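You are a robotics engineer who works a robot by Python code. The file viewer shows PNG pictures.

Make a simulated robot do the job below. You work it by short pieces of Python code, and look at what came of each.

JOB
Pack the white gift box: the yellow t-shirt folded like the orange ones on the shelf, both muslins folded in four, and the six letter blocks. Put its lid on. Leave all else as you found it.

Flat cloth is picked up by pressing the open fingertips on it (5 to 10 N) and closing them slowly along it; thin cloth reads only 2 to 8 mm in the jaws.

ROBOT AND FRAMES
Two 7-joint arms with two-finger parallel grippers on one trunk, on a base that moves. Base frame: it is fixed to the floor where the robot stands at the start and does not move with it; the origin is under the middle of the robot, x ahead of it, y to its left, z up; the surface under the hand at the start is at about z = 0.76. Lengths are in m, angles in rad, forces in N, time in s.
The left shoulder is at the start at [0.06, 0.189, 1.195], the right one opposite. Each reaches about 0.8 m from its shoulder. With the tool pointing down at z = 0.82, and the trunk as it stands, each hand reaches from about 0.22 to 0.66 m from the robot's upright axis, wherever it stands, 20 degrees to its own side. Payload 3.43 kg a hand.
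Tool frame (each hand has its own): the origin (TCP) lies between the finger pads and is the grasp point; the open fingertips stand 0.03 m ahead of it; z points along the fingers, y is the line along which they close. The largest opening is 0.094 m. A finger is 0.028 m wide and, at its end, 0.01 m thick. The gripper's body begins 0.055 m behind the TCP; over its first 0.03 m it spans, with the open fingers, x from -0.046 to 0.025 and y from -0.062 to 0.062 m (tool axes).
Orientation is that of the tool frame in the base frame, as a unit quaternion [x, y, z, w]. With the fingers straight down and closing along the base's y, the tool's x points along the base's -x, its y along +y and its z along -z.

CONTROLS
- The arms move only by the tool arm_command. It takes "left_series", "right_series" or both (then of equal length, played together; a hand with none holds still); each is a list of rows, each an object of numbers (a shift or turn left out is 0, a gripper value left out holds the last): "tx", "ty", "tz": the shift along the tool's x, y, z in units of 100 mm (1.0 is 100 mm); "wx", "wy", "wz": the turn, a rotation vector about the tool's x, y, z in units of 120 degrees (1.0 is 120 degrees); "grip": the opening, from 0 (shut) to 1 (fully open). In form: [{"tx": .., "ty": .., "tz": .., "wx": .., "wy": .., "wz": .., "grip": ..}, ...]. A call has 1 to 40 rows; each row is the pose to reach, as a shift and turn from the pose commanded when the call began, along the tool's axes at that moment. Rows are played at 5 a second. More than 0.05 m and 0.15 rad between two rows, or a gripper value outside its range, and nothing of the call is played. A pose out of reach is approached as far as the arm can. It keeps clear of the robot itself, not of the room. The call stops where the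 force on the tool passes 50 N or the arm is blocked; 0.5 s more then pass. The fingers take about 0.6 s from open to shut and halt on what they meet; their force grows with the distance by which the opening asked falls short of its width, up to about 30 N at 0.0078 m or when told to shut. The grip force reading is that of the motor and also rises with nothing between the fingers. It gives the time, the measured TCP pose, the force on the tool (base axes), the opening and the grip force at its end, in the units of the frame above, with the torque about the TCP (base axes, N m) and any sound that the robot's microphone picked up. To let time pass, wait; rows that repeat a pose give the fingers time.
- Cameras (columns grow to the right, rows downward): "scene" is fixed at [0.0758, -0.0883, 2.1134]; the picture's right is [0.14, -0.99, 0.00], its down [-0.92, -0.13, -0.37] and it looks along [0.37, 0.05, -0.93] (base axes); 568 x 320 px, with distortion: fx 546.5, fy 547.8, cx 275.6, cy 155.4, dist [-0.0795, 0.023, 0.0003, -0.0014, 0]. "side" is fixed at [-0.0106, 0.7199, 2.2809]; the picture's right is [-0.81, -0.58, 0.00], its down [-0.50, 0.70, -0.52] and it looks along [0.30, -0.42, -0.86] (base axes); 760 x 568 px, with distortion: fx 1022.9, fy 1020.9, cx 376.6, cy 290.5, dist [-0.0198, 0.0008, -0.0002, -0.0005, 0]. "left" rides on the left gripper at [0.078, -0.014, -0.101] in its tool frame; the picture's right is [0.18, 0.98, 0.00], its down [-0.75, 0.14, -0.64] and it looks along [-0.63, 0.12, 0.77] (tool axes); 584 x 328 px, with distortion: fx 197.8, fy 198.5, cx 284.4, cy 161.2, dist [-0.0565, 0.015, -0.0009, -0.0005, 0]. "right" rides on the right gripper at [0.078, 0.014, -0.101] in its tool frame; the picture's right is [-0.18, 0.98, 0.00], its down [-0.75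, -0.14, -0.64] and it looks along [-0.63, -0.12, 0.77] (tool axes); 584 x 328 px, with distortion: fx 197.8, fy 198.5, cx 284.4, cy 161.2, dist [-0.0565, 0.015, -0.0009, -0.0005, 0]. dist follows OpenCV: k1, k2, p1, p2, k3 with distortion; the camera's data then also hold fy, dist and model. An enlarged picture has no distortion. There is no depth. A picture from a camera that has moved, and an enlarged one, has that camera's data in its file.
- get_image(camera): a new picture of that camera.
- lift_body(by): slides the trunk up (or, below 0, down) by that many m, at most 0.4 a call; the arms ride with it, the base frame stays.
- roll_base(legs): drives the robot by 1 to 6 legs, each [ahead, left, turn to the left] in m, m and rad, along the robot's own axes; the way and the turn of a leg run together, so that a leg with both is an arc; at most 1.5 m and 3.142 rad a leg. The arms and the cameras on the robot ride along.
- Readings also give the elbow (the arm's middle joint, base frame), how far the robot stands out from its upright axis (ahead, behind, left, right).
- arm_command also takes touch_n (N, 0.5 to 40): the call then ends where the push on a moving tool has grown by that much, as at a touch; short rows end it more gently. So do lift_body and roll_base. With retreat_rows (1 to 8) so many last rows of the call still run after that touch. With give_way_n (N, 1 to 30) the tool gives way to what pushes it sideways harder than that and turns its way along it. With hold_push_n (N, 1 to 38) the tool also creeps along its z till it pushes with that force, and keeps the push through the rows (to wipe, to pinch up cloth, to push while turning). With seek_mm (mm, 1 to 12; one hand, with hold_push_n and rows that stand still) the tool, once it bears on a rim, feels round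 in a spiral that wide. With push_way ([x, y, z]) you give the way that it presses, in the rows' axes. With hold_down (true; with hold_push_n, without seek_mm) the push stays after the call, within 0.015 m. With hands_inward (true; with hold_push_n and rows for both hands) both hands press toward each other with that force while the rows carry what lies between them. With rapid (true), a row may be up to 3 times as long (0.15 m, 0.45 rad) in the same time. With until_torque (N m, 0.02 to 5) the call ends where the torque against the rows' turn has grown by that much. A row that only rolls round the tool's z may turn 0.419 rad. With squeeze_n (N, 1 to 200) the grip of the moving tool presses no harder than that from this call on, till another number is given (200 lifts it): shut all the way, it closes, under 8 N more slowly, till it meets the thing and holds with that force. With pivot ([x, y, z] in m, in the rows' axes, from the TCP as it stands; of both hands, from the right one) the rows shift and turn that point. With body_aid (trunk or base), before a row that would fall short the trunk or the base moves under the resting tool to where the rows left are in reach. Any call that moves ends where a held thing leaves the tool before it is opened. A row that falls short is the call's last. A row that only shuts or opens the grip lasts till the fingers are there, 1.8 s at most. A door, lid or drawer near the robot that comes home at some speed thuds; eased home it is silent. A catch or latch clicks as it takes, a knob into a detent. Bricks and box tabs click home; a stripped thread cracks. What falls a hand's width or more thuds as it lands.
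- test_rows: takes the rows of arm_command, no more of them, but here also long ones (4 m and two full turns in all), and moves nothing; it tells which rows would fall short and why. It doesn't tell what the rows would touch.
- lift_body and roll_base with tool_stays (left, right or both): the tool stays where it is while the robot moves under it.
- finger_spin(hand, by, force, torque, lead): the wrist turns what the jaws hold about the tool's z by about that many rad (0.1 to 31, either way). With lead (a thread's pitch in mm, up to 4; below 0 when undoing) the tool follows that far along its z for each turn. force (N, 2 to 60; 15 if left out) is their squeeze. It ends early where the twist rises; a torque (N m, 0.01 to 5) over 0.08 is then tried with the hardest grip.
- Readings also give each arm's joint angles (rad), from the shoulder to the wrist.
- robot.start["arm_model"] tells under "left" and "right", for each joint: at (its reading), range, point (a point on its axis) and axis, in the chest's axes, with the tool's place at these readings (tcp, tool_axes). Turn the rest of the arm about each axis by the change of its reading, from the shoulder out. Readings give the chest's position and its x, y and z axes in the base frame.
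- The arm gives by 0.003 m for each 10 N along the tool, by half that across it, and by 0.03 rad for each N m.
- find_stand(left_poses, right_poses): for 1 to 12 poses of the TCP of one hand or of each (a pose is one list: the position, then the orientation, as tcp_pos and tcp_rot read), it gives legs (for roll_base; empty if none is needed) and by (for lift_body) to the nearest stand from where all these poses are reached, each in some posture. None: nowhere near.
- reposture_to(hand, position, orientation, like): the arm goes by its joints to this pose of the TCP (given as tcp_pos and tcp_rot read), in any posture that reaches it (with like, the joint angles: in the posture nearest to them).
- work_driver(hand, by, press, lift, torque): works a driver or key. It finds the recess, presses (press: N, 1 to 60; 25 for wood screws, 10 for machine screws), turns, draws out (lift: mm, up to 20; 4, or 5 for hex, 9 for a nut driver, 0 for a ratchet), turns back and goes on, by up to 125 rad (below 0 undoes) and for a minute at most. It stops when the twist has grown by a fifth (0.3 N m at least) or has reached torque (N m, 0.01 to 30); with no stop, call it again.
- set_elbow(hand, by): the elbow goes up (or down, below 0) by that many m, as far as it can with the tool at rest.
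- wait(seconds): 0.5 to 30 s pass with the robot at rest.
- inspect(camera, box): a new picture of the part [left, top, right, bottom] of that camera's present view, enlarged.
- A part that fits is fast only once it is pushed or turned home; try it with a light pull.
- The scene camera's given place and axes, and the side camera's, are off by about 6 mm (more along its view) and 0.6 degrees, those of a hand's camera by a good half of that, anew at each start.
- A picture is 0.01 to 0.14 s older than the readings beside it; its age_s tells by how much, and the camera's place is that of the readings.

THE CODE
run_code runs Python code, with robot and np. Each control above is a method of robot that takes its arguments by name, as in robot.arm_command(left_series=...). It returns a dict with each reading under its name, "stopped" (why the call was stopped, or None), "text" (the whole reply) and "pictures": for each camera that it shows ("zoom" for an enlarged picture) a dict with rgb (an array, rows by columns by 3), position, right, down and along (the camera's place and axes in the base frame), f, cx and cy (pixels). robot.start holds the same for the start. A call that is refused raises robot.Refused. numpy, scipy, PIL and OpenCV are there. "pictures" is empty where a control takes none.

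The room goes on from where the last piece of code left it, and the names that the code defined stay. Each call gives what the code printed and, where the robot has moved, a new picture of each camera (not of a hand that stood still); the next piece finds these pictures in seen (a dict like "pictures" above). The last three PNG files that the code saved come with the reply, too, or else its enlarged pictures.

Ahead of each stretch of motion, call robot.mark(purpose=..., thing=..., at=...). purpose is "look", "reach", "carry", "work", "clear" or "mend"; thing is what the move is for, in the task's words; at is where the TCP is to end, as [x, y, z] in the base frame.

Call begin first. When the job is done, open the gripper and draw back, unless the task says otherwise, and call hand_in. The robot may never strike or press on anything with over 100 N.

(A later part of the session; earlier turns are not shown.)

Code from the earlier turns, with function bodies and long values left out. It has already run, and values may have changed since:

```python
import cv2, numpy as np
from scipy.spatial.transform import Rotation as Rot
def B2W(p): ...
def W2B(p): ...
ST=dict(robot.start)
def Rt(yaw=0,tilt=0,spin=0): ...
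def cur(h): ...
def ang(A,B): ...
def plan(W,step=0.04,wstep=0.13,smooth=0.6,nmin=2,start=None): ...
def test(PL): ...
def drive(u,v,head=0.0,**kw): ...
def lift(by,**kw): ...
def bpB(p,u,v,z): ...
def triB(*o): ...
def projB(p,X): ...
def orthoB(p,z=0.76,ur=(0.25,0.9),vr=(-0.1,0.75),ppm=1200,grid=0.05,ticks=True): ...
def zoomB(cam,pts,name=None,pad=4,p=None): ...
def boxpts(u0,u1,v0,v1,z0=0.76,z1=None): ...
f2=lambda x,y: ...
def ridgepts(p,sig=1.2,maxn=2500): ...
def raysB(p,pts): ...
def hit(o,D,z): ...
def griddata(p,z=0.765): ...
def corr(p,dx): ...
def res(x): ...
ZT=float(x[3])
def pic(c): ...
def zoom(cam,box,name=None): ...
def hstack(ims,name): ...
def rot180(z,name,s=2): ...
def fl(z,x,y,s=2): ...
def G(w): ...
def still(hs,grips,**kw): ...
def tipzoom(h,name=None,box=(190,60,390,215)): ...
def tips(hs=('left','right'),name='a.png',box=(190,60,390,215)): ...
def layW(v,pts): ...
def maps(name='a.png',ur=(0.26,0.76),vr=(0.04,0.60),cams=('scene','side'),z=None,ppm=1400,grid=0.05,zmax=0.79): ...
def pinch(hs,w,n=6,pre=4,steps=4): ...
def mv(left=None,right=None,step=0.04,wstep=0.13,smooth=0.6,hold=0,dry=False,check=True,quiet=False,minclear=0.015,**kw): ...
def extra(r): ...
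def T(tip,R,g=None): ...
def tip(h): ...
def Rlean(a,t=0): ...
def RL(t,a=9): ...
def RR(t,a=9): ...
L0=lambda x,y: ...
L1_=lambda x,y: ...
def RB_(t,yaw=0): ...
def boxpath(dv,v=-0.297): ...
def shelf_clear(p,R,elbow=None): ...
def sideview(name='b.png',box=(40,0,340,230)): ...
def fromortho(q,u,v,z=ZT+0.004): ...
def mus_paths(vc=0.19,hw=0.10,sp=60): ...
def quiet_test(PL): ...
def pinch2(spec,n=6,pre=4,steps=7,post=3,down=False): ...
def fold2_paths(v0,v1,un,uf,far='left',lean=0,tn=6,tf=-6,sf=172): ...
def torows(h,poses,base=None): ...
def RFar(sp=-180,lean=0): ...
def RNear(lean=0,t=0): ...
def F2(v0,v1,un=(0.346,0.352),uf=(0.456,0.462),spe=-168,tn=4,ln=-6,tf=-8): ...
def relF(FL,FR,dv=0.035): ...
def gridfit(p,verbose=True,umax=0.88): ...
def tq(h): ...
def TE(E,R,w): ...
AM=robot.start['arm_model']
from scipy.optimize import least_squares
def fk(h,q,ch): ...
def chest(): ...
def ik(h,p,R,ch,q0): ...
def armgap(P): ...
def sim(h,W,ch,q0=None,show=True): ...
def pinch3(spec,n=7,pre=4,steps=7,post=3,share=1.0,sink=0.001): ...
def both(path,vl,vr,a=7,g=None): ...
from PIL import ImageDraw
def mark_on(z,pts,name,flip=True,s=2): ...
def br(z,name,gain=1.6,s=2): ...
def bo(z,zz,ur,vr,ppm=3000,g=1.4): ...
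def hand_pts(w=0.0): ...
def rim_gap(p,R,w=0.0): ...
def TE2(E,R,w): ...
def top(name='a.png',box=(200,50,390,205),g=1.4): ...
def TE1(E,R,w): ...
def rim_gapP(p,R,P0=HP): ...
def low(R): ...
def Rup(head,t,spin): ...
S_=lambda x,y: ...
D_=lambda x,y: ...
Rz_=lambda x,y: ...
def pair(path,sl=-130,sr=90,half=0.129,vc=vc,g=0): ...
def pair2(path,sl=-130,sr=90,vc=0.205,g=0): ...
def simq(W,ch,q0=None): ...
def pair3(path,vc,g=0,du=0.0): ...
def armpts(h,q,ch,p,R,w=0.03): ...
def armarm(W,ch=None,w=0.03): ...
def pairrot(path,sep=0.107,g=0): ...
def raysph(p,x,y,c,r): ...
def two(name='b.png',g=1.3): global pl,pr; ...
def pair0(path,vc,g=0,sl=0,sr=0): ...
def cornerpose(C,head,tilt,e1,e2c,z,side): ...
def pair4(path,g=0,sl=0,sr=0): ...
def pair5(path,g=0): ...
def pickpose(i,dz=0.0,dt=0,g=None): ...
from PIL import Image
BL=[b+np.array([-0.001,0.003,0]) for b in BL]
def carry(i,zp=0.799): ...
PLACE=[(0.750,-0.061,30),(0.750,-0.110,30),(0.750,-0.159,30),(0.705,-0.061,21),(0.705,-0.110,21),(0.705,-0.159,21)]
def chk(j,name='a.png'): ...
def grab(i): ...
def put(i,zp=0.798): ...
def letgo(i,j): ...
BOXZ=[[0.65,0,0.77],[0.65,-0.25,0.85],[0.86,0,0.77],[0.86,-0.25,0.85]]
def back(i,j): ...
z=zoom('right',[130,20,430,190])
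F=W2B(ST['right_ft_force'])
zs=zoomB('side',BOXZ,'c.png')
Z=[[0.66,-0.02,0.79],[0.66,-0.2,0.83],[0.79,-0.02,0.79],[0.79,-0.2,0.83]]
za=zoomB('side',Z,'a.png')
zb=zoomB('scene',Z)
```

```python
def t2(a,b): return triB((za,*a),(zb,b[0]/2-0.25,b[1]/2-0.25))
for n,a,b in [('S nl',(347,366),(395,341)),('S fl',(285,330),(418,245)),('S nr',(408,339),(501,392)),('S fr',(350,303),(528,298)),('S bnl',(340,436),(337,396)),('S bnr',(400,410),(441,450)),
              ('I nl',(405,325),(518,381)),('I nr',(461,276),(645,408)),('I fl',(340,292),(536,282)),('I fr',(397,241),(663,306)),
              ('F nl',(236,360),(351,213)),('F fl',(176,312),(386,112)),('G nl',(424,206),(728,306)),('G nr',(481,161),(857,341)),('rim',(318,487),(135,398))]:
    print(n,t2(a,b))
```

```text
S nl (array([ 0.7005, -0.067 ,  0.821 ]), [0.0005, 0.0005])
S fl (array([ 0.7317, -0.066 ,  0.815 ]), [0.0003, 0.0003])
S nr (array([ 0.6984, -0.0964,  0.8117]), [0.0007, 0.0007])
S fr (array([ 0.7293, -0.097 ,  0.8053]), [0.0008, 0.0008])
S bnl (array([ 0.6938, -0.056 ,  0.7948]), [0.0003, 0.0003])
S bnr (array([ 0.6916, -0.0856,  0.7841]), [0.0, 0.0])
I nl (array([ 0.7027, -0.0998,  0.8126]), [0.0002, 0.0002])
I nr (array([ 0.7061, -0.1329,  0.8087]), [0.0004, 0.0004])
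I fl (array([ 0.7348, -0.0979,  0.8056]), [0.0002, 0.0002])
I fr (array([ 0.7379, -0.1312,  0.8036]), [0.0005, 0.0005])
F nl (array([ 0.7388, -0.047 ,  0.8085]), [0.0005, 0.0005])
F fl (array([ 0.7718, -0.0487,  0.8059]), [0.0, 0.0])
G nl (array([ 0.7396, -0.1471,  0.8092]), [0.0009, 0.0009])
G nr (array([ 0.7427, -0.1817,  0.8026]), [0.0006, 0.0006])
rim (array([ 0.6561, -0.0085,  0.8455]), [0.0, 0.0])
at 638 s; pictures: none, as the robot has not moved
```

```python
def cz(cam,P,half=0.022,s=1):
    P=np.array(P,float)
    p=PIC[cam];x,y=projB(p,P)[0];k=abs(projB(p,P+[0,half,0])[0]-[x,y]).max()*1.2
    z=zoom(cam,[int(x-k),int(y-k),int(x+k)+1,int(y+k)+1]);return z
PIC={c:pic(c) for c in('scene','side')}
def sheet(Zs,name,size=380,cols=4,gain=1.0,marks=None):
    rows=(len(Zs)+cols-1)//cols;o=Image.new('RGB',(size*cols,size*rows));maps_=[]
    for i,z in enumerate(Zs):
        H,W=z['rgb'].shape[:2];m=min(H,W);x0=(W-m)//2;y0=(H-m)//2
        im=Image.fromarray(np.clip(z['rgb'][y0:y0+m,x0:x0+m].astype(float)*gain,0,255).astype(np.uint8)).resize((size,size),Image.LANCZOS)
        if marks is not None:
            d=ImageDraw.Draw(im)
            for (x,y) in projB(z,np.array(marks,float)):
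                x=(x-x0+0.5)*size/m-0.5;y=(y-y0+0.5)*size/m-0.5
                d.ellipse([x-1.5,y-1.5,x+1.5,y+1.5],fill='red')
        o.paste(im,((i%cols)*size,(i//cols)*size));maps_.append((z,x0,y0,m))
    o.save(name)
    def f(X,Y):
        i=int(Y//size)*cols+int(X//size);z,x0,y0,m=maps_[i]
        return (z,(X%size+0.5)*m/size-0.5+x0,(Y%size+0.5)*m/size-0.5+y0)
    return f
LC=[(0.407,-0.004,0.78),(0.636,-0.004,0.78),(0.636,-0.388,0.78),(0.407,-0.388,0.78)]
f1=sheet([cz(c,P) for c in('scene','side') for P in LC],'a.png')
BC=[(0.653,-0.009,0.845),(0.653,-0.009,0.767),(0.653,-0.382,0.845),(0.653,-0.382,0.767)]
f2=sheet([cz(c,P) for c in('scene','side') for P in BC],'b.png')
f3=sheet([cz(c,(0.52,-0.195,0.795),0.05) for c in('scene','side')],'c.png',size=640,cols=2,gain=1.3)
```

```text
at 638 s; pictures: a.png, b.png, c.png
```

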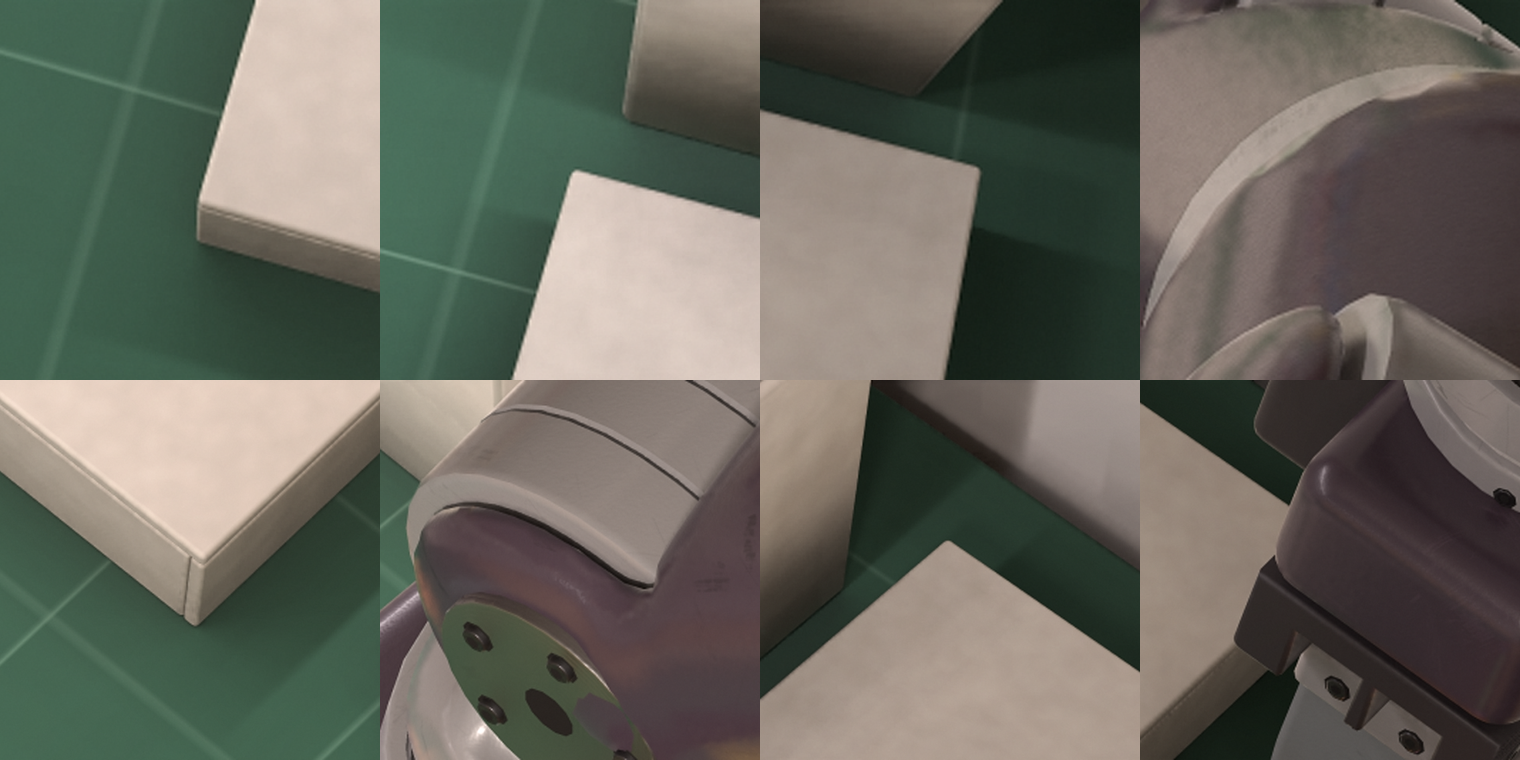

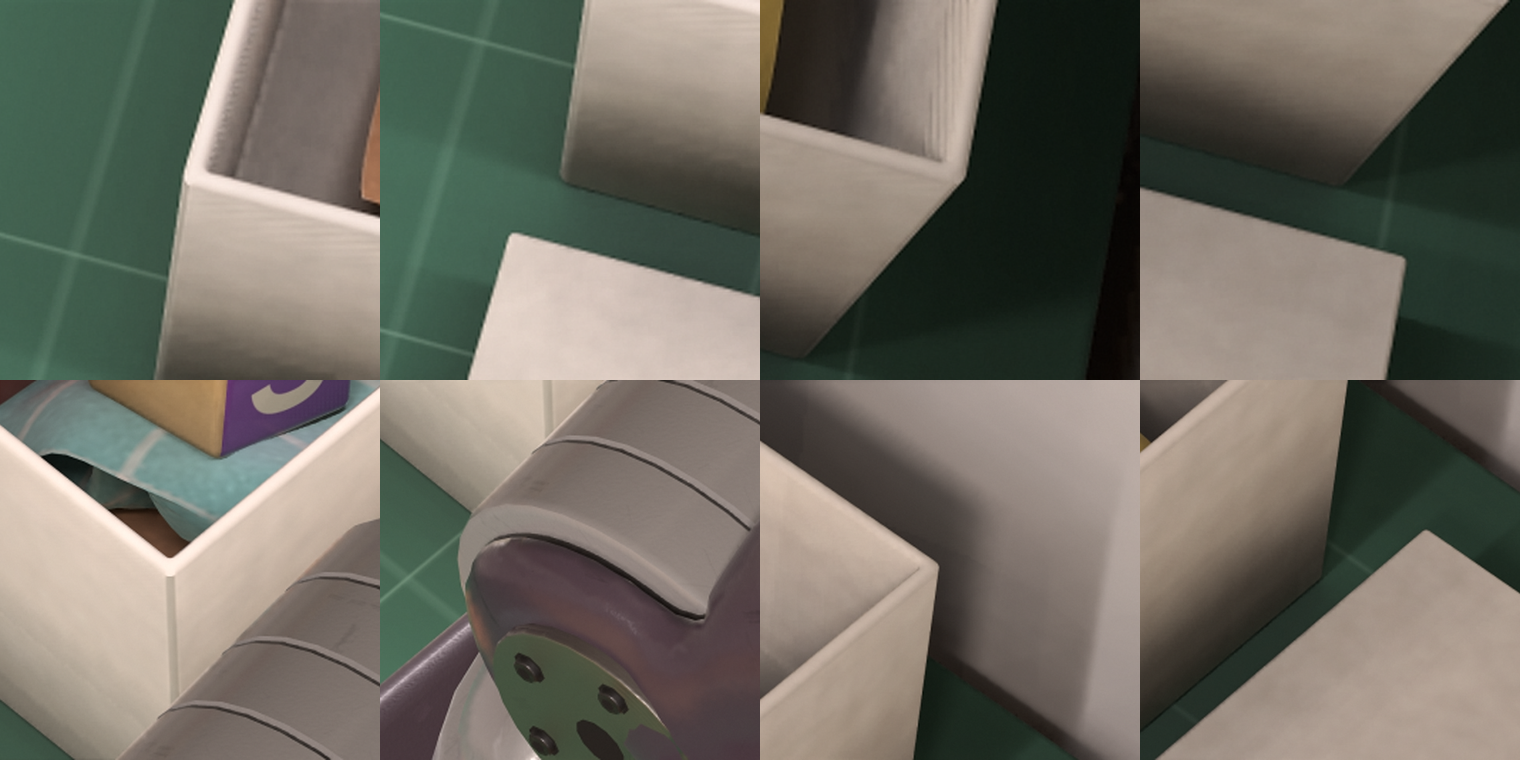

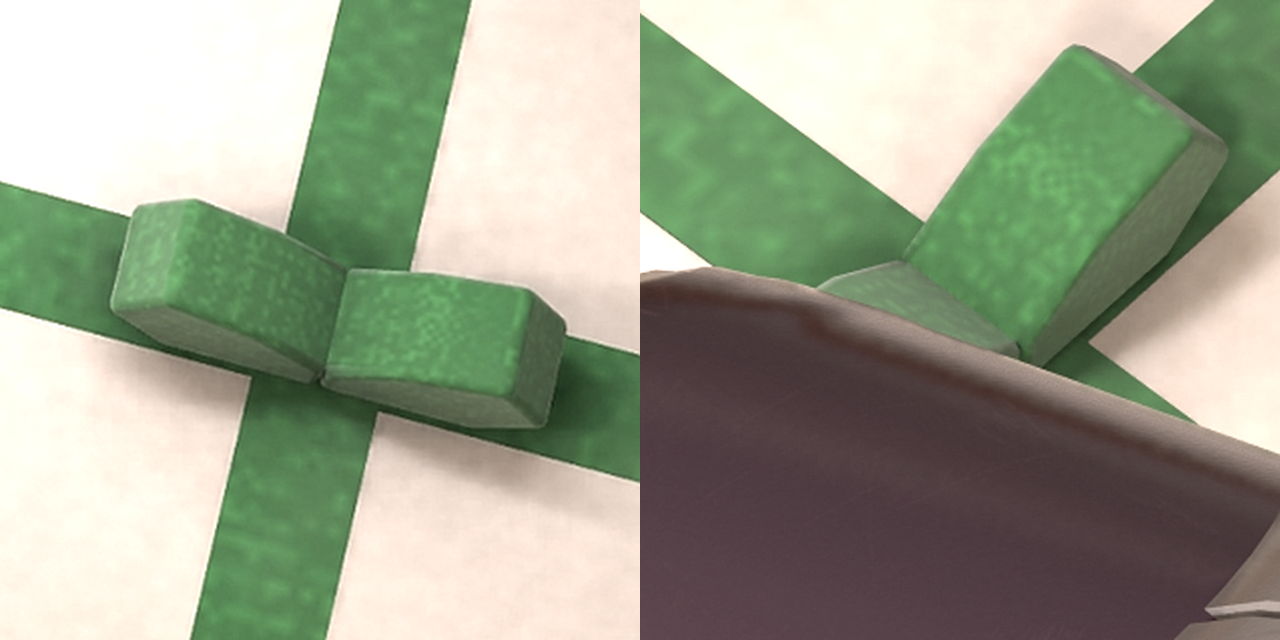

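```python
for n,a,b in [('ridge R near',(545,426),(1227,150)),('top R near',(510,398),(1188,137)),('top R far',(530,290),(1074,46)),('centre near',(325,376),(1021,357)),('centre far',(350,269),(906,260)),('bottom R near',(468,428),(1170,258)),('ribbon X nr',(378,412),(1088,343))]:
    print(n,triB(f3(*a),f3(*b)))
print('ridge L',[ (zz,bpB(*f3(111,308),zz).round(4),bpB(*f3(133,208),zz).round(4)) for zz in(0.797,0.80,0.803)])
print('top L',[ (zz,bpB(*f3(168,305),zz).round(4),bpB(*f3(195,199),zz).round(4)) for zz in(0.805,0.81)])
print('lid NL top',triB(f1(199,204),f1(202,566)),'bot',triB(f1(197,240),f1(195,627)))
print('lid FR top',triB(f1(981,168),f1(947,539)))
print('lid FL top',bpB(*f1(574,169),0.787).round(4))
print('box NL top',triB(f2(187,181),f2(171,574)),'NR top',triB(f2(965,180),f2(939,567)),'NR bot',triB(f2(1342,186),f2(1321,578)))
print('box NL bot',bpB(*f2(561,181),ZT).round(4))
```

```text
ridge R near (array([ 0.5122, -0.2386,  0.7969]), [0.0001, 0.0001])
top R near (array([ 0.5125, -0.23  ,  0.8074]), [0.0004, 0.0004])
top R far (array([ 0.532 , -0.229 ,  0.8105]), [0.0002, 0.0002])
centre near (array([ 0.5116, -0.1978,  0.7921]), [0.0001, 0.0001])
centre far (array([ 0.5319, -0.1976,  0.7947]), [0.0003, 0.0003])
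bottom R near (array([ 0.5104, -0.2262,  0.7876]), [0.0003, 0.0003])
ribbon X nr (array([ 0.5096, -0.2095,  0.7857]), [0.0, 0.0])
ridge L [(0.797, array([ 0.5116, -0.1563,  0.797 ]), array([ 0.5317, -0.1558,  0.797 ])), (0.8, array([ 0.5106, -0.1561,  0.8   ]), array([ 0.5307, -0.1556,  0.8   ])), (0.803, array([ 0.5097, -0.1559,  0.803 ]), array([ 0.5296, -0.1554,  0.803 ]))]
top L [(0.805, array([ 0.5125, -0.1658,  0.805 ]), array([ 0.5339, -0.166 ,  0.805 ])), (0.81, array([ 0.5109, -0.1655,  0.81  ]), array([ 0.5322, -0.1657,  0.81  ]))]
lid NL top (array([ 0.4056, -0.0049,  0.7824]), [0.0001, 0.0001]) bot (array([ 0.4054, -0.0049,  0.7624]), [0.0, 0.0])
lid FR top (array([ 0.6391, -0.3906,  0.7836]), [0.0001, 0.0001])
lid FL top [ 0.6359 -0.0042  0.787 ]
box NL top (array([ 0.6561, -0.008 ,  0.8419]), [0.0001, 0.0001]) NR top (array([ 0.6573, -0.3852,  0.8396]), [0.0003, 0.0003]) NR bot (array([ 0.6571, -0.385 ,  0.7602]), [0.0002, 0.0002])
box NL bot [ 0.6553 -0.008   0.7645]
at 638 s; pictures: none, as the robot has not moved
```

```python
for j in robot.start['arm_model']['right']['joints'] if 'joints' in robot.start['arm_model']['right'] else []: print(j)
print(robot.start['arm_model']['right'].keys())
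P,_,_=fk('right',np.array(ST['right_joint angles']),chest());print(np.round(P,3))
```

```text
dict_keys(['at', 'range', 'point', 'axis', 'slides', 'tcp', 'tool_axes'])
[[ 0.073 -0.251  0.917]
 [ 0.073 -0.251  1.017]
 [ 0.114 -0.263  1.17 ]
 [ 0.219 -0.293  1.291]
 [ 0.277 -0.309  1.22 ]
 [ 0.334 -0.325  1.046]
 [ 0.339 -0.325  0.976]]
at 638 s; pictures: none, as the robot has not moved
```

```python
print(np.round(AM['right']['range'],2).tolist())
TL=48
bowc=np.array([0.519,-0.1945,0.7865]);dU=np.array([0.2465,0.001,0])
def lidpath(t=TL):
    R=Rt(0,t,0);p0=bowc+[0.010,0,0.012]
    pts=[p0,p0+[0,0,0.045],p0+[0.005,0,0.088]]+[p0+dU*a+[0,0,0.088] for a in np.linspace(0.1,1,10)]+[p0+dU+[0,0,0.06]]
    return [T(p,R) for p in pts]
def show(ch,q0,t=TL):
    o=sim('right',lidpath(t),ch,q0,show=False)
    Q=np.array([x[0] for x in o]);print('ch',np.round(ch,3),'err',round(max(x[1] for x in o),4),'gap',round(min(min(x[3:]) for x in o),3));print(Q[[0,2,4,6,8,10,12,13]].round(2))
ch0=chest()
show(ch0,np.array([-0.1,0.3,0.1,2.3,0,-0.5,0.1]))
show((ch0[0],ch0[1],0.85,0),np.array([-0.1,0.0,0.1,2.3,0,-0.2,0.1]))
show((ch0[0],0.10,ch0[2],0),np.array([-0.5,0.3,0.3,2.2,-2.2,0.6,2.6]))
```

```text
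[[-2.25, 2.25], [-0.31, 2.71], [-0.45, 1.66], [0.03, 2.57], [-2.86, 2.86], [-2.01, 0.96], [-3.0, 3.0]]
ch [ 0.015 -0.062  1.017 -0.192] err 0.0 gap 0.014
[[-0.2   0.61  0.26  2.21  0.21 -0.77 -0.02]
 [-0.2   0.39  0.12  2.28  0.31 -0.5  -0.14]
 [-0.17  0.49  0.08  2.13  0.33 -0.41 -0.19]
 [-0.15  0.61  0.02  1.95  0.39 -0.3  -0.27]
 [-0.14  0.75 -0.06  1.77  0.57 -0.18 -0.47]
 [-0.12  0.94 -0.2   1.58  1.38 -0.09 -1.29]
 [-0.11  1.11 -0.23  1.27  2.66 -0.18 -2.59]
 [-0.11  1.15 -0.22  1.27  2.46 -0.13 -2.39]]
ch [ 0.015 -0.062  0.85   0.   ] err 0.0075 gap 0.014
[[-0.2   0.21 -0.    2.3   0.65 -0.25 -0.5 ]
 [-0.2   0.16 -0.22  2.23  2.34 -0.2  -2.22]
 [-0.17  0.29 -0.23  2.08  2.51 -0.22 -2.41]
 [-0.15  0.43 -0.24  1.88  2.7  -0.26 -2.61]
 [-0.13  0.59 -0.26  1.66  2.84 -0.33 -2.76]
 [-0.13  0.72 -0.21  1.38  2.84 -0.43 -2.78]
 [-0.14  0.9  -0.21  1.06  2.84 -0.56 -2.8 ]
 [-0.13  0.92 -0.21  1.12  2.84 -0.48 -2.79]]
ch [0.015 0.1   1.017 0.   ] err 0.0255 gap 0.014
[[ 0.17 -0.28  1.64  1.14 -2.84  0.13  2.73]
 [ 0.35 -0.29  1.27  1.47 -1.18 -0.28  0.92]
 [ 0.31 -0.09  1.15  1.35 -1.21 -0.24  0.99]
 [ 0.27  0.16  0.94  1.28 -1.29 -0.21  1.1 ]
 [ 0.24  0.44  0.62  1.28 -1.44 -0.18  1.27]
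 [ 0.22  0.79  0.17  1.33 -1.8  -0.16  1.65]
 [ 0.2   1.07 -0.1   1.16 -2.49 -0.24  2.37]
 [ 0.2   1.09 -0.04  1.12 -2.34 -0.2   2.22]]
at 638 s; pictures: none, as the robot has not moved
```

```python
def ikv(h,p,R,ch,q0):
    "IK with the elbow kept in the vertical plane through shoulder and wrist"
    lo,hi=np.array(AM[h]['range']).T;q0=np.clip(q0,lo+0.021,hi-0.021)
    def f(q):
        P,t,Rr=fk(h,q,ch);n=np.cross(P[5]-P[1],[0,0,1]);n/=np.linalg.norm(n)
        return np.r_[(t-p)*100,Rot.from_matrix(Rr@R.T).as_rotvec()*30,(P[3]-P[1])@n*10,(q-q0)*0.01]
    s=least_squares(f,q0,bounds=(lo+0.02,hi-0.02));return s.x,np.linalg.norm(s.fun[:3])/100
for u0,cz_,t in((0.015,1.195,50),(0.015,1.195,52),(0.04,1.195,52),(0.04,1.195,54),(0.015,1.25,52),(0.015,0.93,46),(0.015,0.88,46)):
    ch=(u0,-0.062,cz_,0);q=np.array([-0.1,0.9,0.1,2.0,0,-0.9 if cz_>1 else 0.4,0.0]);W=lidpath(t);out=[]
    for k in ((0,2,7,12,13) if cz_>1 else (12,13)):
        q,e=ikv('right',W[k][0],W[k][1],ch,q);P,_,_=fk('right',q,ch);out.append((q.round(2).tolist(),round(e,4),round(armgap(P),3),round(shelf_clear(W[k][0],W[k][1]),3),P[3].round(2).tolist()))
    print(u0,cz_,t)
    for o in out: print('   ',o)
```

```text
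0.015 1.195 50
    ([-0.2, 1.26, 0.24, 1.88, 0.17, -1.11, 0.05], np.float64(0.0), np.float64(0.134), 0.153, [0.38, -0.19, 1.22])
    ([-0.2, 0.98, 0.21, 2.1, 0.18, -1.02, 0.03], np.float64(0.0), np.float64(0.13), 0.153, [0.36, -0.19, 1.31])
    ([-0.14, 1.14, 0.04, 1.72, 0.19, -0.63, -0.06], np.float64(0.0), np.float64(0.119), 0.093, [0.37, -0.21, 1.29])
    ([-0.11, 1.48, -0.17, 1.1, 0.53, -0.17, -0.45], np.float64(0.0), np.float64(0.02), 0.022, [0.39, -0.22, 1.22])
    ([-0.11, 1.57, -0.17, 1.02, 0.52, -0.17, -0.44], np.float64(0.0), np.float64(0.038), 0.047, [0.39, -0.22, 1.19])
0.015 1.195 52
    ([-0.21, 1.28, 0.25, 1.87, 0.18, -1.16, 0.06], np.float64(0.0), np.float64(0.135), 0.153, [0.38, -0.19, 1.21])
    ([-0.2, 1.0, 0.22, 2.1, 0.18, -1.08, 0.04], np.float64(0.0), np.float64(0.131), 0.153, [0.36, -0.19, 1.3])
    ([-0.14, 1.15, 0.05, 1.73, 0.18, -0.69, -0.05], np.float64(0.0), np.float64(0.125), 0.098, [0.37, -0.21, 1.29])
    ([-0.11, 1.47, -0.15, 1.12, 0.4, -0.22, -0.33], np.float64(0.0), np.float64(0.027), 0.031, [0.39, -0.22, 1.22])
    ([-0.11, 1.56, -0.15, 1.04, 0.4, -0.23, -0.32], np.float64(0.0), np.float64(0.044), 0.055, [0.39, -0.22, 1.19])
0.04 1.195 52
    ([-0.23, 1.27, 0.3, 1.92, 0.19, -1.24, 0.08], np.float64(0.0), np.float64(0.138), 0.153, [0.4, -0.18, 1.21])
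    ([-0.22, 0.98, 0.27, 2.16, 0.19, -1.16, 0.06], np.float64(0.0), np.float64(0.133), 0.153, [0.38, -0.19, 1.3])
    ([-0.15, 1.1, 0.09, 1.81, 0.17, -0.77, -0.03], np.float64(0.0), np.float64(0.122), 0.098, [0.4, -0.2, 1.29])
    ([-0.12, 1.38, -0.1, 1.28, 0.28, -0.33, -0.2], np.float64(0.0), np.float64(0.022), 0.031, [0.41, -0.21, 1.24])
    ([-0.12, 1.46, -0.1, 1.21, 0.28, -0.34, -0.19], np.float64(0.0), np.float64(0.037), 0.055, [0.42, -0.21, 1.21])
0.04 1.195 54
    ([-0.23, 1.28, 0.31, 1.91, 0.19, -1.29, 0.08], np.float64(0.0), np.float64(0.139), 0.153, [0.4, -0.18, 1.2])
    ([-0.23, 1.0, 0.28, 2.15, 0.19, -1.22, 0.07], np.float64(0.0), np.float64(0.134), 0.153, [0.39, -0.18, 1.29])
    ([-0.16, 1.11, 0.1, 1.81, 0.17, -0.83, -0.02], np.float64(0.0), np.float64(0.126), 0.103, [0.4, -0.2, 1.29])
    ([-0.12, 1.38, -0.08, 1.29, 0.25, -0.39, -0.16], np.float64(0.0), np.float64(0.029), 0.039, [0.41, -0.21, 1.24])
    ([-0.12, 1.46, -0.08, 1.22, 0.25, -0.4, -0.16], np.float64(0.0), np.float64(0.043), 0.063, [0.42, -0.21, 1.21])
0.015 1.25 52
    ([-0.21, 1.46, 0.23, 1.7, 0.18, -1.16, 0.06], np.float64(0.0), np.float64(0.136), 0.153, [0.38, -0.19, 1.21])
    ([-0.2, 1.18, 0.23, 1.96, 0.18, -1.13, 0.05], np.float64(0.0), np.float64(0.133), 0.153, [0.38, -0.19, 1.3])
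    ([-0.14, 1.31, 0.05, 1.6, 0.17, -0.73, -0.04], np.float64(0.0), np.float64(0.123), 0.098, [0.39, -0.21, 1.29])
    ([-0.11, 1.66, -0.16, 0.95, 0.41, -0.22, -0.34], np.float64(0.0), np.float64(0.027), 0.031, [0.39, -0.22, 1.21])
    ([-0.11, 1.78, -0.18, 0.82, 0.48, -0.19, -0.4], np.float64(0.0), np.float64(0.046), 0.055, [0.38, -0.22, 1.18])
0.015 0.93 46
    ([-0.11, 1.02, -0.25, 1.14, -0.18, 0.45, 0.24], np.float64(0.0), np.float64(0.007), 0.006, [0.34, -0.22, 1.1])
    ([-0.11, 1.03, -0.22, 1.17, -0.22, 0.37, 0.28], np.float64(0.0), np.float64(0.032), 0.031, [0.35, -0.22, 1.1])
0.015 0.88 46
    ([-0.11, 1.0, -0.28, 1.02, -0.14, 0.6, 0.19], np.float64(0.0), np.float64(0.007), 0.006, [0.34, -0.22, 1.06])
    ([-0.11, 1.0, -0.25, 1.09, -0.16, 0.51, 0.21], np.float64(0.0), np.float64(0.032), 0.031, [0.34, -0.22, 1.06])
at 638 s; pictures: none, as the robot has not moved
```

```python
p,R=cur('right');camR=p+R@[0.078,0.014,-0.101];pL,RLf=cur('left');camL=pL+RLf@[0.078,-0.014,-0.101]
Zs=[cz('side',camR,0.045),cz('side',camL,0.045),cz('scene',camL,0.045),cz('side',tip('right')+[0,0,0.015],0.03)]
def cambox(p,R,h):
    s=1 if h=='right' else -1
    c=np.array([0.078,0.014*s,-0.101]);r=np.array([-0.18*s,0.98,0]);d=np.array([-0.75,-0.14*s,-0.64]);a=np.array([-0.63,-0.12*s,0.77])
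    return [p+R@(c+i*0.021*r+j*0.021*d+k*a) for i in(-1,1) for j in(-1,1) for k in(0,-0.025)]
fing=[p+R@np.array([x,0.0215+0.01,z]) for x in(-0.014,0.014) for z in(0.03,0.015,0.0)]
f4=sheet(Zs,'a.png',size=600,cols=2,gain=1.5,marks=cambox(p,R,'right')+cambox(pL,RLf,'left')+fing)
for u0,cz_,t in((0.015,1.105,55),(0.04,1.105,53),(0.015,1.15,55),(0.015,1.195,55)):
    ch=(u0,-0.062,cz_,0);q=np.array([-0.1,0.9,0.1,2.0,0,-0.9,0.0]);W=lidpath(t)
    for k in (2,7,12,13):
        q,e=ikv('right',W[k][0],W[k][1],ch,q);P,_,_=fk('right',q,ch)
        if k>=12: print(u0,cz_,t,q.round(2).tolist(),round(e,4),round(armgap(P),3))
```

```text
Traceback (most recent call last):
  File "code275", line 2, in <module>
    Zs=[cz('side',camR,0.045),cz('side',camL,0.045),cz('scene',camL,0.045),cz('side',tip('right')+[0,0,0.015],0.03)]
        ~~^^^^^^^^^^^^^^^^^^^
  File "code270", line 3, in cz
    p=PIC[cam];x,y=projB(p,P)[0];k=abs(projB(p,P+[0,half,0])[0]-[x,y]).max()*1.2
                   ~~~~~^^^^^
  File "code7", line 101, in projB
    def projB(p,X): return proj(p,np.atleast_2d(X)@RB.T)
                           ~~~~^^^^^^^^^^^^^^^^^^^^^^^^^
  File "code2", line 13, in proj
    Xc=(X-np.array(p['position']))@camR(p).T
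                                   ~~~~^^^
TypeError: 'numpy.ndarray' object is not callable
at 638 s; pictures: none, as the robot has not moved
```

```python
import linecache,re
src=''.join(linecache.getlines('code2'))
m=re.search(r'def camR\(.*?(?=\ndef )',src,re.S);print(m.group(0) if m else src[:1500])
allnames=set()
for k,v in list(globals().items()):
    if callable(v): allnames.add(k)
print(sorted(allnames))
```

```text
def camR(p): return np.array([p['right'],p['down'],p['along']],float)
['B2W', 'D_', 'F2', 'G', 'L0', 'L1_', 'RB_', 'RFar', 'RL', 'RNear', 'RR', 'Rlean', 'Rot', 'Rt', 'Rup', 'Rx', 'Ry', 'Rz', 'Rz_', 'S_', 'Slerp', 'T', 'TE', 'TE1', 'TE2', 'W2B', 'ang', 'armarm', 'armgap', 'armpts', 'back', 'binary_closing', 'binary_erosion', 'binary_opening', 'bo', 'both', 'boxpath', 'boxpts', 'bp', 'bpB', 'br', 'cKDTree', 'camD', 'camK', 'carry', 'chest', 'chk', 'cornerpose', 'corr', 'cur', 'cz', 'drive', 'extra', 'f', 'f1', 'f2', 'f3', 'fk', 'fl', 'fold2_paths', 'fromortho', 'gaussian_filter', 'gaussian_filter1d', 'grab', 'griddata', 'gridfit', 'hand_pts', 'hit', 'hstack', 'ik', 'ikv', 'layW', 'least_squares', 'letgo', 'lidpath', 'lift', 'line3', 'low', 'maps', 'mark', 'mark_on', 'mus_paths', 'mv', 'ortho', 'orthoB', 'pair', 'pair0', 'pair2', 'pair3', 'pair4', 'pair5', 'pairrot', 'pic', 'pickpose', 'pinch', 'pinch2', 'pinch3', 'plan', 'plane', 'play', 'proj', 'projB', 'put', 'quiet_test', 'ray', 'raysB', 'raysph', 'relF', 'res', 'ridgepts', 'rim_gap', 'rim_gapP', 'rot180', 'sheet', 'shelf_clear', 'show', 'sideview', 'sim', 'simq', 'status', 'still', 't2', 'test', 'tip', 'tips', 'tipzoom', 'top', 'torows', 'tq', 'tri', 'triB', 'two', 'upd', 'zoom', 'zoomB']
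at 638 s; pictures: none, as the robot has not moved
```

```python
def camR(p): return np.array([p['right'],p['down'],p['along']],float)
p,R=cur('right');cR_=p+R@[0.078,0.014,-0.101];pL,RLf=cur('left');cL_=pL+RLf@[0.078,-0.014,-0.101]
Zs=[cz('side',cR_,0.045),cz('side',cL_,0.045),cz('scene',cL_,0.045),cz('side',tip('right')+[0,0,0.015],0.03)]
def cambox(p,R,h):
    s=1 if h=='right' else -1
    c=np.array([0.078,0.014*s,-0.101]);r=np.array([-0.18*s,0.98,0]);d=np.array([-0.75,-0.14*s,-0.64]);a=np.array([-0.63,-0.12*s,0.77])
    return [p+R@(c+i*0.021*r+j*0.021*d+k*a) for i in(-1,1) for j in(-1,1) for k in(0,-0.025)]
fing=[p+R@np.array([x,0.0215+0.01,z]) for x in(-0.014,0.014) for z in(0.03,0.015,0.0)]
f4=sheet(Zs,'a.png',size=600,cols=2,gain=1.5,marks=cambox(p,R,'right')+cambox(pL,RLf,'left')+fing)
for u0,cz_,t in((0.015,1.105,55),(0.04,1.105,53),(0.015,1.15,55),(0.015,1.195,55)):
    ch=(u0,-0.062,cz_,0);q=np.array([-0.1,0.9,0.1,2.0,0,-0.9,0.0]);W=lidpath(t)
    for k in (2,7,12,13):
        q,e=ikv('right',W[k][0],W[k][1],ch,q);P,_,_=fk('right',q,ch)
        if k>=12: print(u0,cz_,t,q.round(2).tolist(),round(e,4),round(armgap(P),3))
```

```text
0.015 1.105 55 [-0.11, 1.24, -0.14, 1.32, 0.39, -0.24, -0.32] 0.0 0.04
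0.015 1.105 55 [-0.11, 1.3, -0.13, 1.27, 0.35, -0.27, -0.27] 0.0 0.056
0.04 1.105 53 [-0.12, 1.16, -0.12, 1.44, 0.35, -0.28, -0.27] 0.0 0.029
0.04 1.105 53 [-0.12, 1.22, -0.11, 1.4, 0.31, -0.31, -0.23] 0.0 0.044
0.015 1.15 55 [-0.11, 1.34, -0.13, 1.24, 0.33, -0.29, -0.25] 0.0 0.038
0.015 1.15 55 [-0.11, 1.42, -0.12, 1.18, 0.31, -0.31, -0.23] 0.0 0.054
0.015 1.195 55 [-0.11, 1.47, -0.12, 1.14, 0.31, -0.31, -0.23] 0.0 0.037
0.015 1.195 55 [-0.11, 1.56, -0.12, 1.06, 0.3, -0.31, -0.22] 0.0 0.053
at 638 s; pictures: a.png
```

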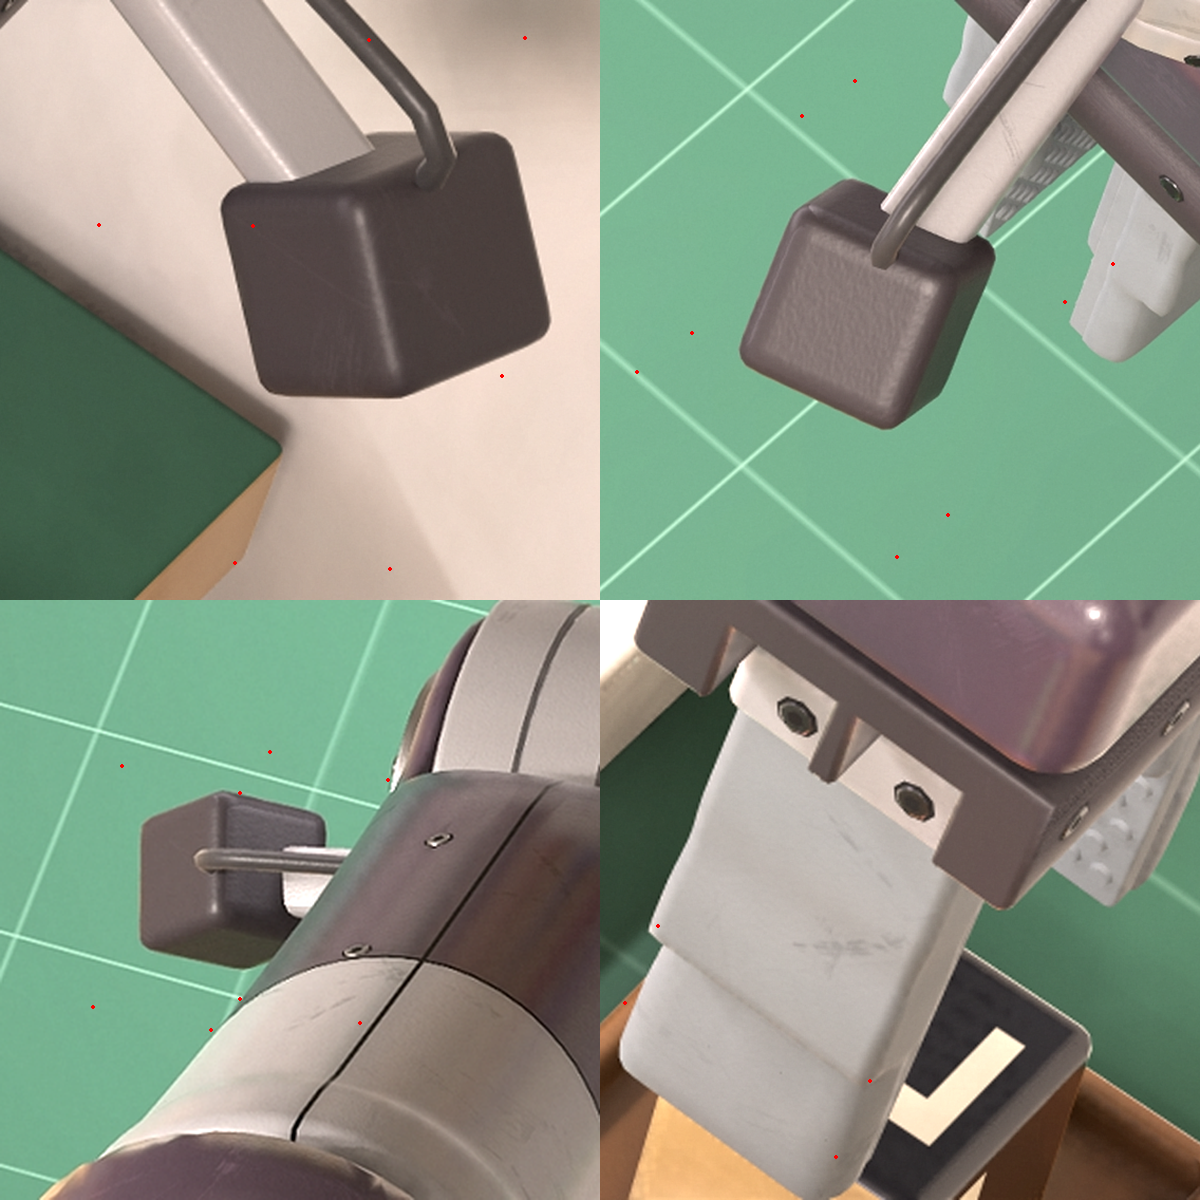

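```python
TL=55
def lidpath(t=TL,up=0.088):
    R=Rt(0,t,0);p0=bowc+[0.012,0,0.0125]
    pts=[p0,p0+[0,0,0.045],p0+[0.005,0,up]]+[p0+dU*a+[0,0,up] for a in np.linspace(0.1,1,10)]+[p0+dU+[0,0,0.06]]
    return [T(p,R) for p in pts]
def sil(cam,arms,pts):
    p=PIC[cam];im=Image.fromarray(p['rgb']).convert('RGB');d=ImageDraw.Draw(im,'RGBA')
    for P,tcp,R in arms:
        seg=[(P[2],P[3],0.052,0.052),(P[3],P[4],0.052,0.04),(P[4],P[5],0.04,0.036),(P[5],P[6],0.036,0.036),(P[6],tcp-0.06*R[:,2],0.036,0.05)]
        for a,b,ra,rb in seg:
            for t in np.linspace(0,1,12):
                q=a*(1-t)+b*t;x,y=projB(p,q)[0];r=(ra*(1-t)+rb*t)*p['f']/np.linalg.norm(B2W(q)-np.array(p['position']))
                d.ellipse([x-r,y-r,x+r,y+r],outline=(255,255,0,255))
    for x,y in projB(p,np.array(pts)): d.ellipse([x-2,y-2,x+2,y+2],fill='red')
    return im
ch=(0.015,-0.062,1.137,0);W=lidpath()
qr,e=ikv('right',W[12][0],W[12][1],ch,np.array([-0.1,1.2,-0.1,1.3,0.3,-0.3,-0.2]));ql,e=ikv('left',pL,RLf,ch,np.array(ST['left_joint angles']));print(qr.round(2),ql.round(2))
arms=[fk('right',qr,ch),fk('left',ql,ch)]
pts=[(u,v,z) for u in(0.652,0.76,0.884) for v in(-0.004,-0.39) for z in(0.845,0.875)]
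hstack([sil('scene',arms,pts).resize((852,480)),sil('side',arms,pts)],'a.png')
```

```text
[-0.11  1.3  -0.1   1.23  0.36 -0.27 -0.28] [ 0.06  0.54  0.22  1.91  0.06  0.25 -1.68]
at 638 s; pictures: a.png
```

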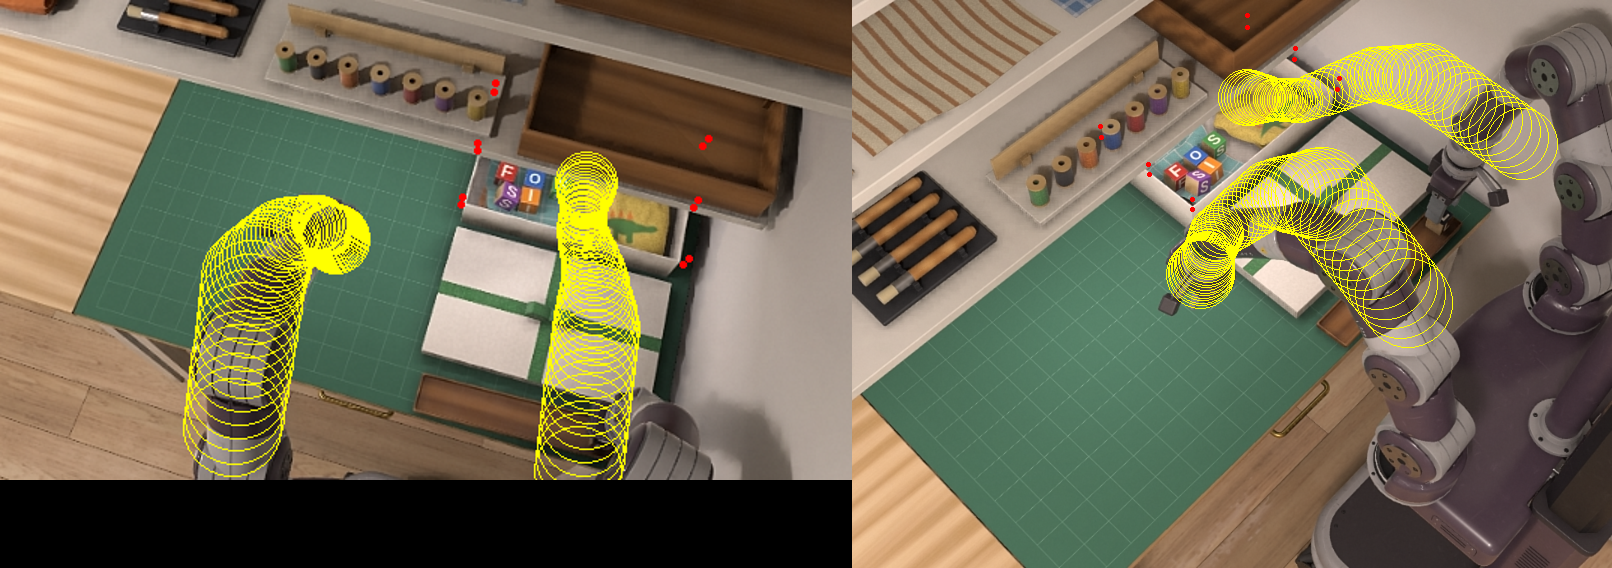

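```python
PLACE[5]=(0.703,-0.163,20)
BL[5]=BL[5]+[0,-0.0003,0]
grab(5);put(5,0.797)
z=zoom('right',[130,20,430,190]);br(z,'b.png',1.3)
zs=zoomB('side',BOXZ,'c.png')
```

```text
shelf gap {'right': 0.023}
 test(3 rows): every row is in reach
 extra: {'stops so far': 1}
 extra: {'left_mean force': [0.38, 0.05, 0.56], 'right_mean force': [-0.49, -0.96, 0.33], 'stops so far': 1}
 right: p [ 0.35   -0.3237  0.8133] z [ 0.07  0.01 -1.  ] y [-0.04  1.    0.  ] w 0.0329 gf 26.0 F [-0.4 -0.9  0.1] elb [ 0.242 -0.298  1.274] q [0.272, 0.34, 0.298, 2.269, 0.141, 0.171, -0.45]
 t 639.9 chest [ 0.015 -0.062  1.017] stopped None
 shelf gap {'right': 0.021}
 test(16 rows): every row is in reach
 extra: {'stops so far': 1}
 right: p [ 0.693  -0.1632  0.8254] z [ 0.34 -0.   -0.94] y [ 0.01  1.   -0.  ] w 0.0329 gf 27.0 F [-0.4 -1.  -0.2] elb [ 0.372 -0.203  1.124] q [-0.162, 1.154, -0.058, 0.993, -0.087, 0.709, 0.222]
 t 643.4 chest [ 0.016 -0.061  1.017] stopped None
[ 0.70321644 -0.16333467  0.79720659]
at 644 s; pictures: scene, right, side, b.png, c.png
```

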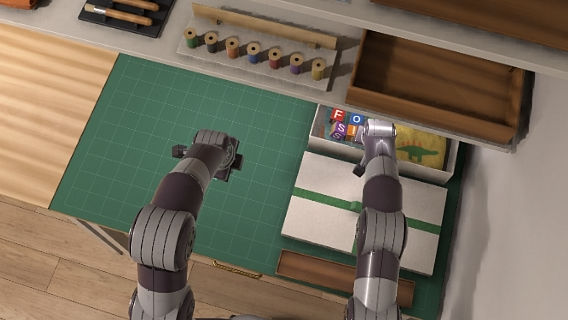

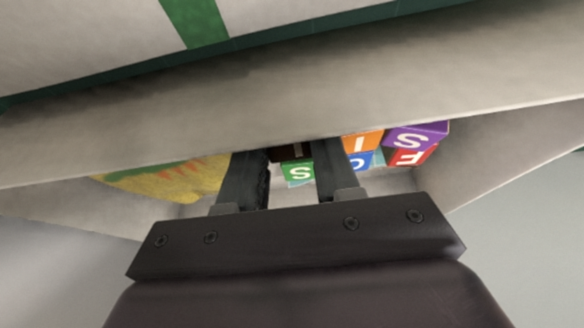

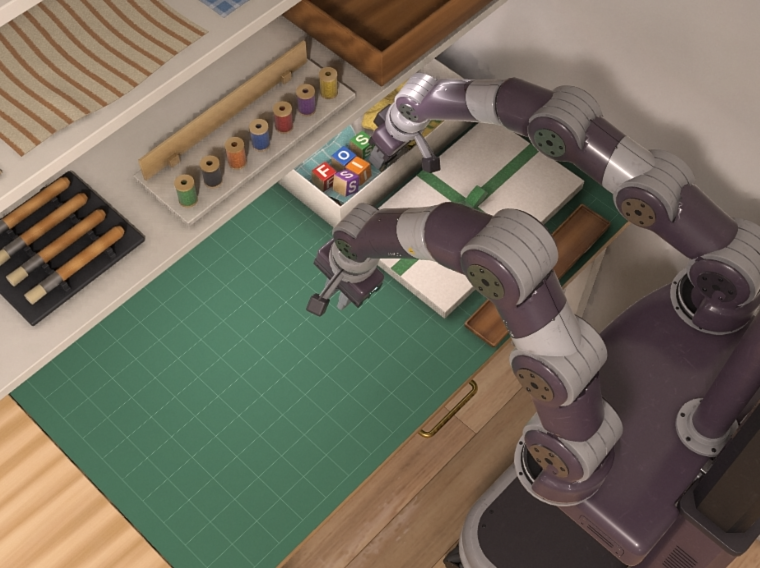

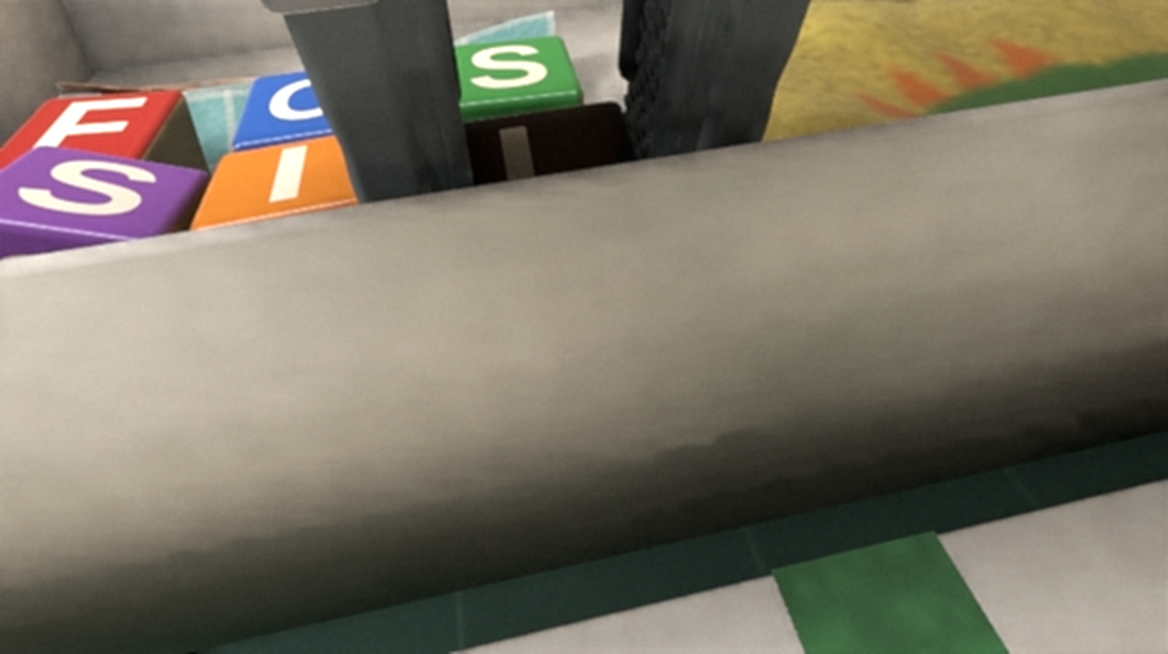

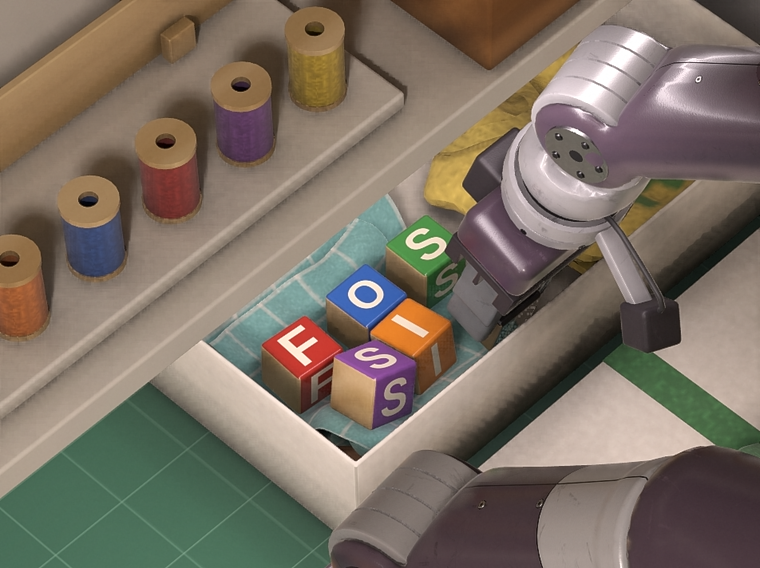

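```python
hov=T(bowc+[0.003,0,0.040],Rt(0,TL,0),1.0)
def toBow(yw):
    return [T([0.695,-0.163,0.832],Rt(0,25,0),G(0.040)),T([0.683,-0.163,0.864],Rt(0,37,0),G(0.043)),T([0.655,-0.166,0.874],Rt(yw*0.6,37,0),G(0.055)),
       T([0.60,-0.178,0.870],Rt(yw,39,0),G(0.075)),T([0.56,-0.187,0.860],Rt(yw,45,0),1.0),T([0.53,-0.193,0.845],Rt(yw*0.4,52,0),1.0),hov]
ch=chest()
for yw in(8,9.5):
    W=toBow(yw);PL=plan({'right':W},0.035,0.12,0.5);q=np.array(ST['right_joint angles']);Q=[]
    for p_,R_,g in PL['right']:
        q,e=ikv('right',p_,R_,ch,q);Q.append(q)
    print(yw);print(np.round(Q,2)[:,4:].T)
    print([rim_gap(p_,R_,g*0.094) for p_,R_,g in PL['right']][:8]);test(PL)
    W2=W+[T(bowc+[0.012,0,0.0125],Rt(0,TL+10,0),1.0)];test(plan({'right':W2},0.035,0.12,0.5))
```

```text
8
[[-0.11 -0.17 -0.36 -0.45 -0.5   0.03 -0.02  0.05  0.16  0.23]
 [ 0.64  0.48  0.29  0.17  0.06 -0.07 -0.27 -0.51 -0.77 -0.89]
 [ 0.24  0.3   0.49  0.55  0.54 -0.02  0.02 -0.02 -0.03 -0.02]]
[0.012, 0.0132, 0.0143, 0.0153, 0.0292, 0.0446, 0.0648, 0.0885]
 test(10 rows): every row is in reach
 test(11 rows): every row is in reach
9.5
[[-0.11 -0.17 -0.37 -0.4  -0.37 -0.28 -0.11  0.02  0.15  0.23]
 [ 0.64  0.47  0.28  0.16  0.03 -0.09 -0.3  -0.54 -0.79 -0.9 ]
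 [ 0.24  0.31  0.51  0.48  0.38  0.25  0.07 -0.01 -0.03 -0.02]]
[0.012, 0.0132, 0.0143, 0.0158, 0.0303, 0.0453, 0.066, 0.0897]
 test(10 rows): every row is in reach
 test(12 rows): every row is in reach
at 644 s; pictures: scene, side
```

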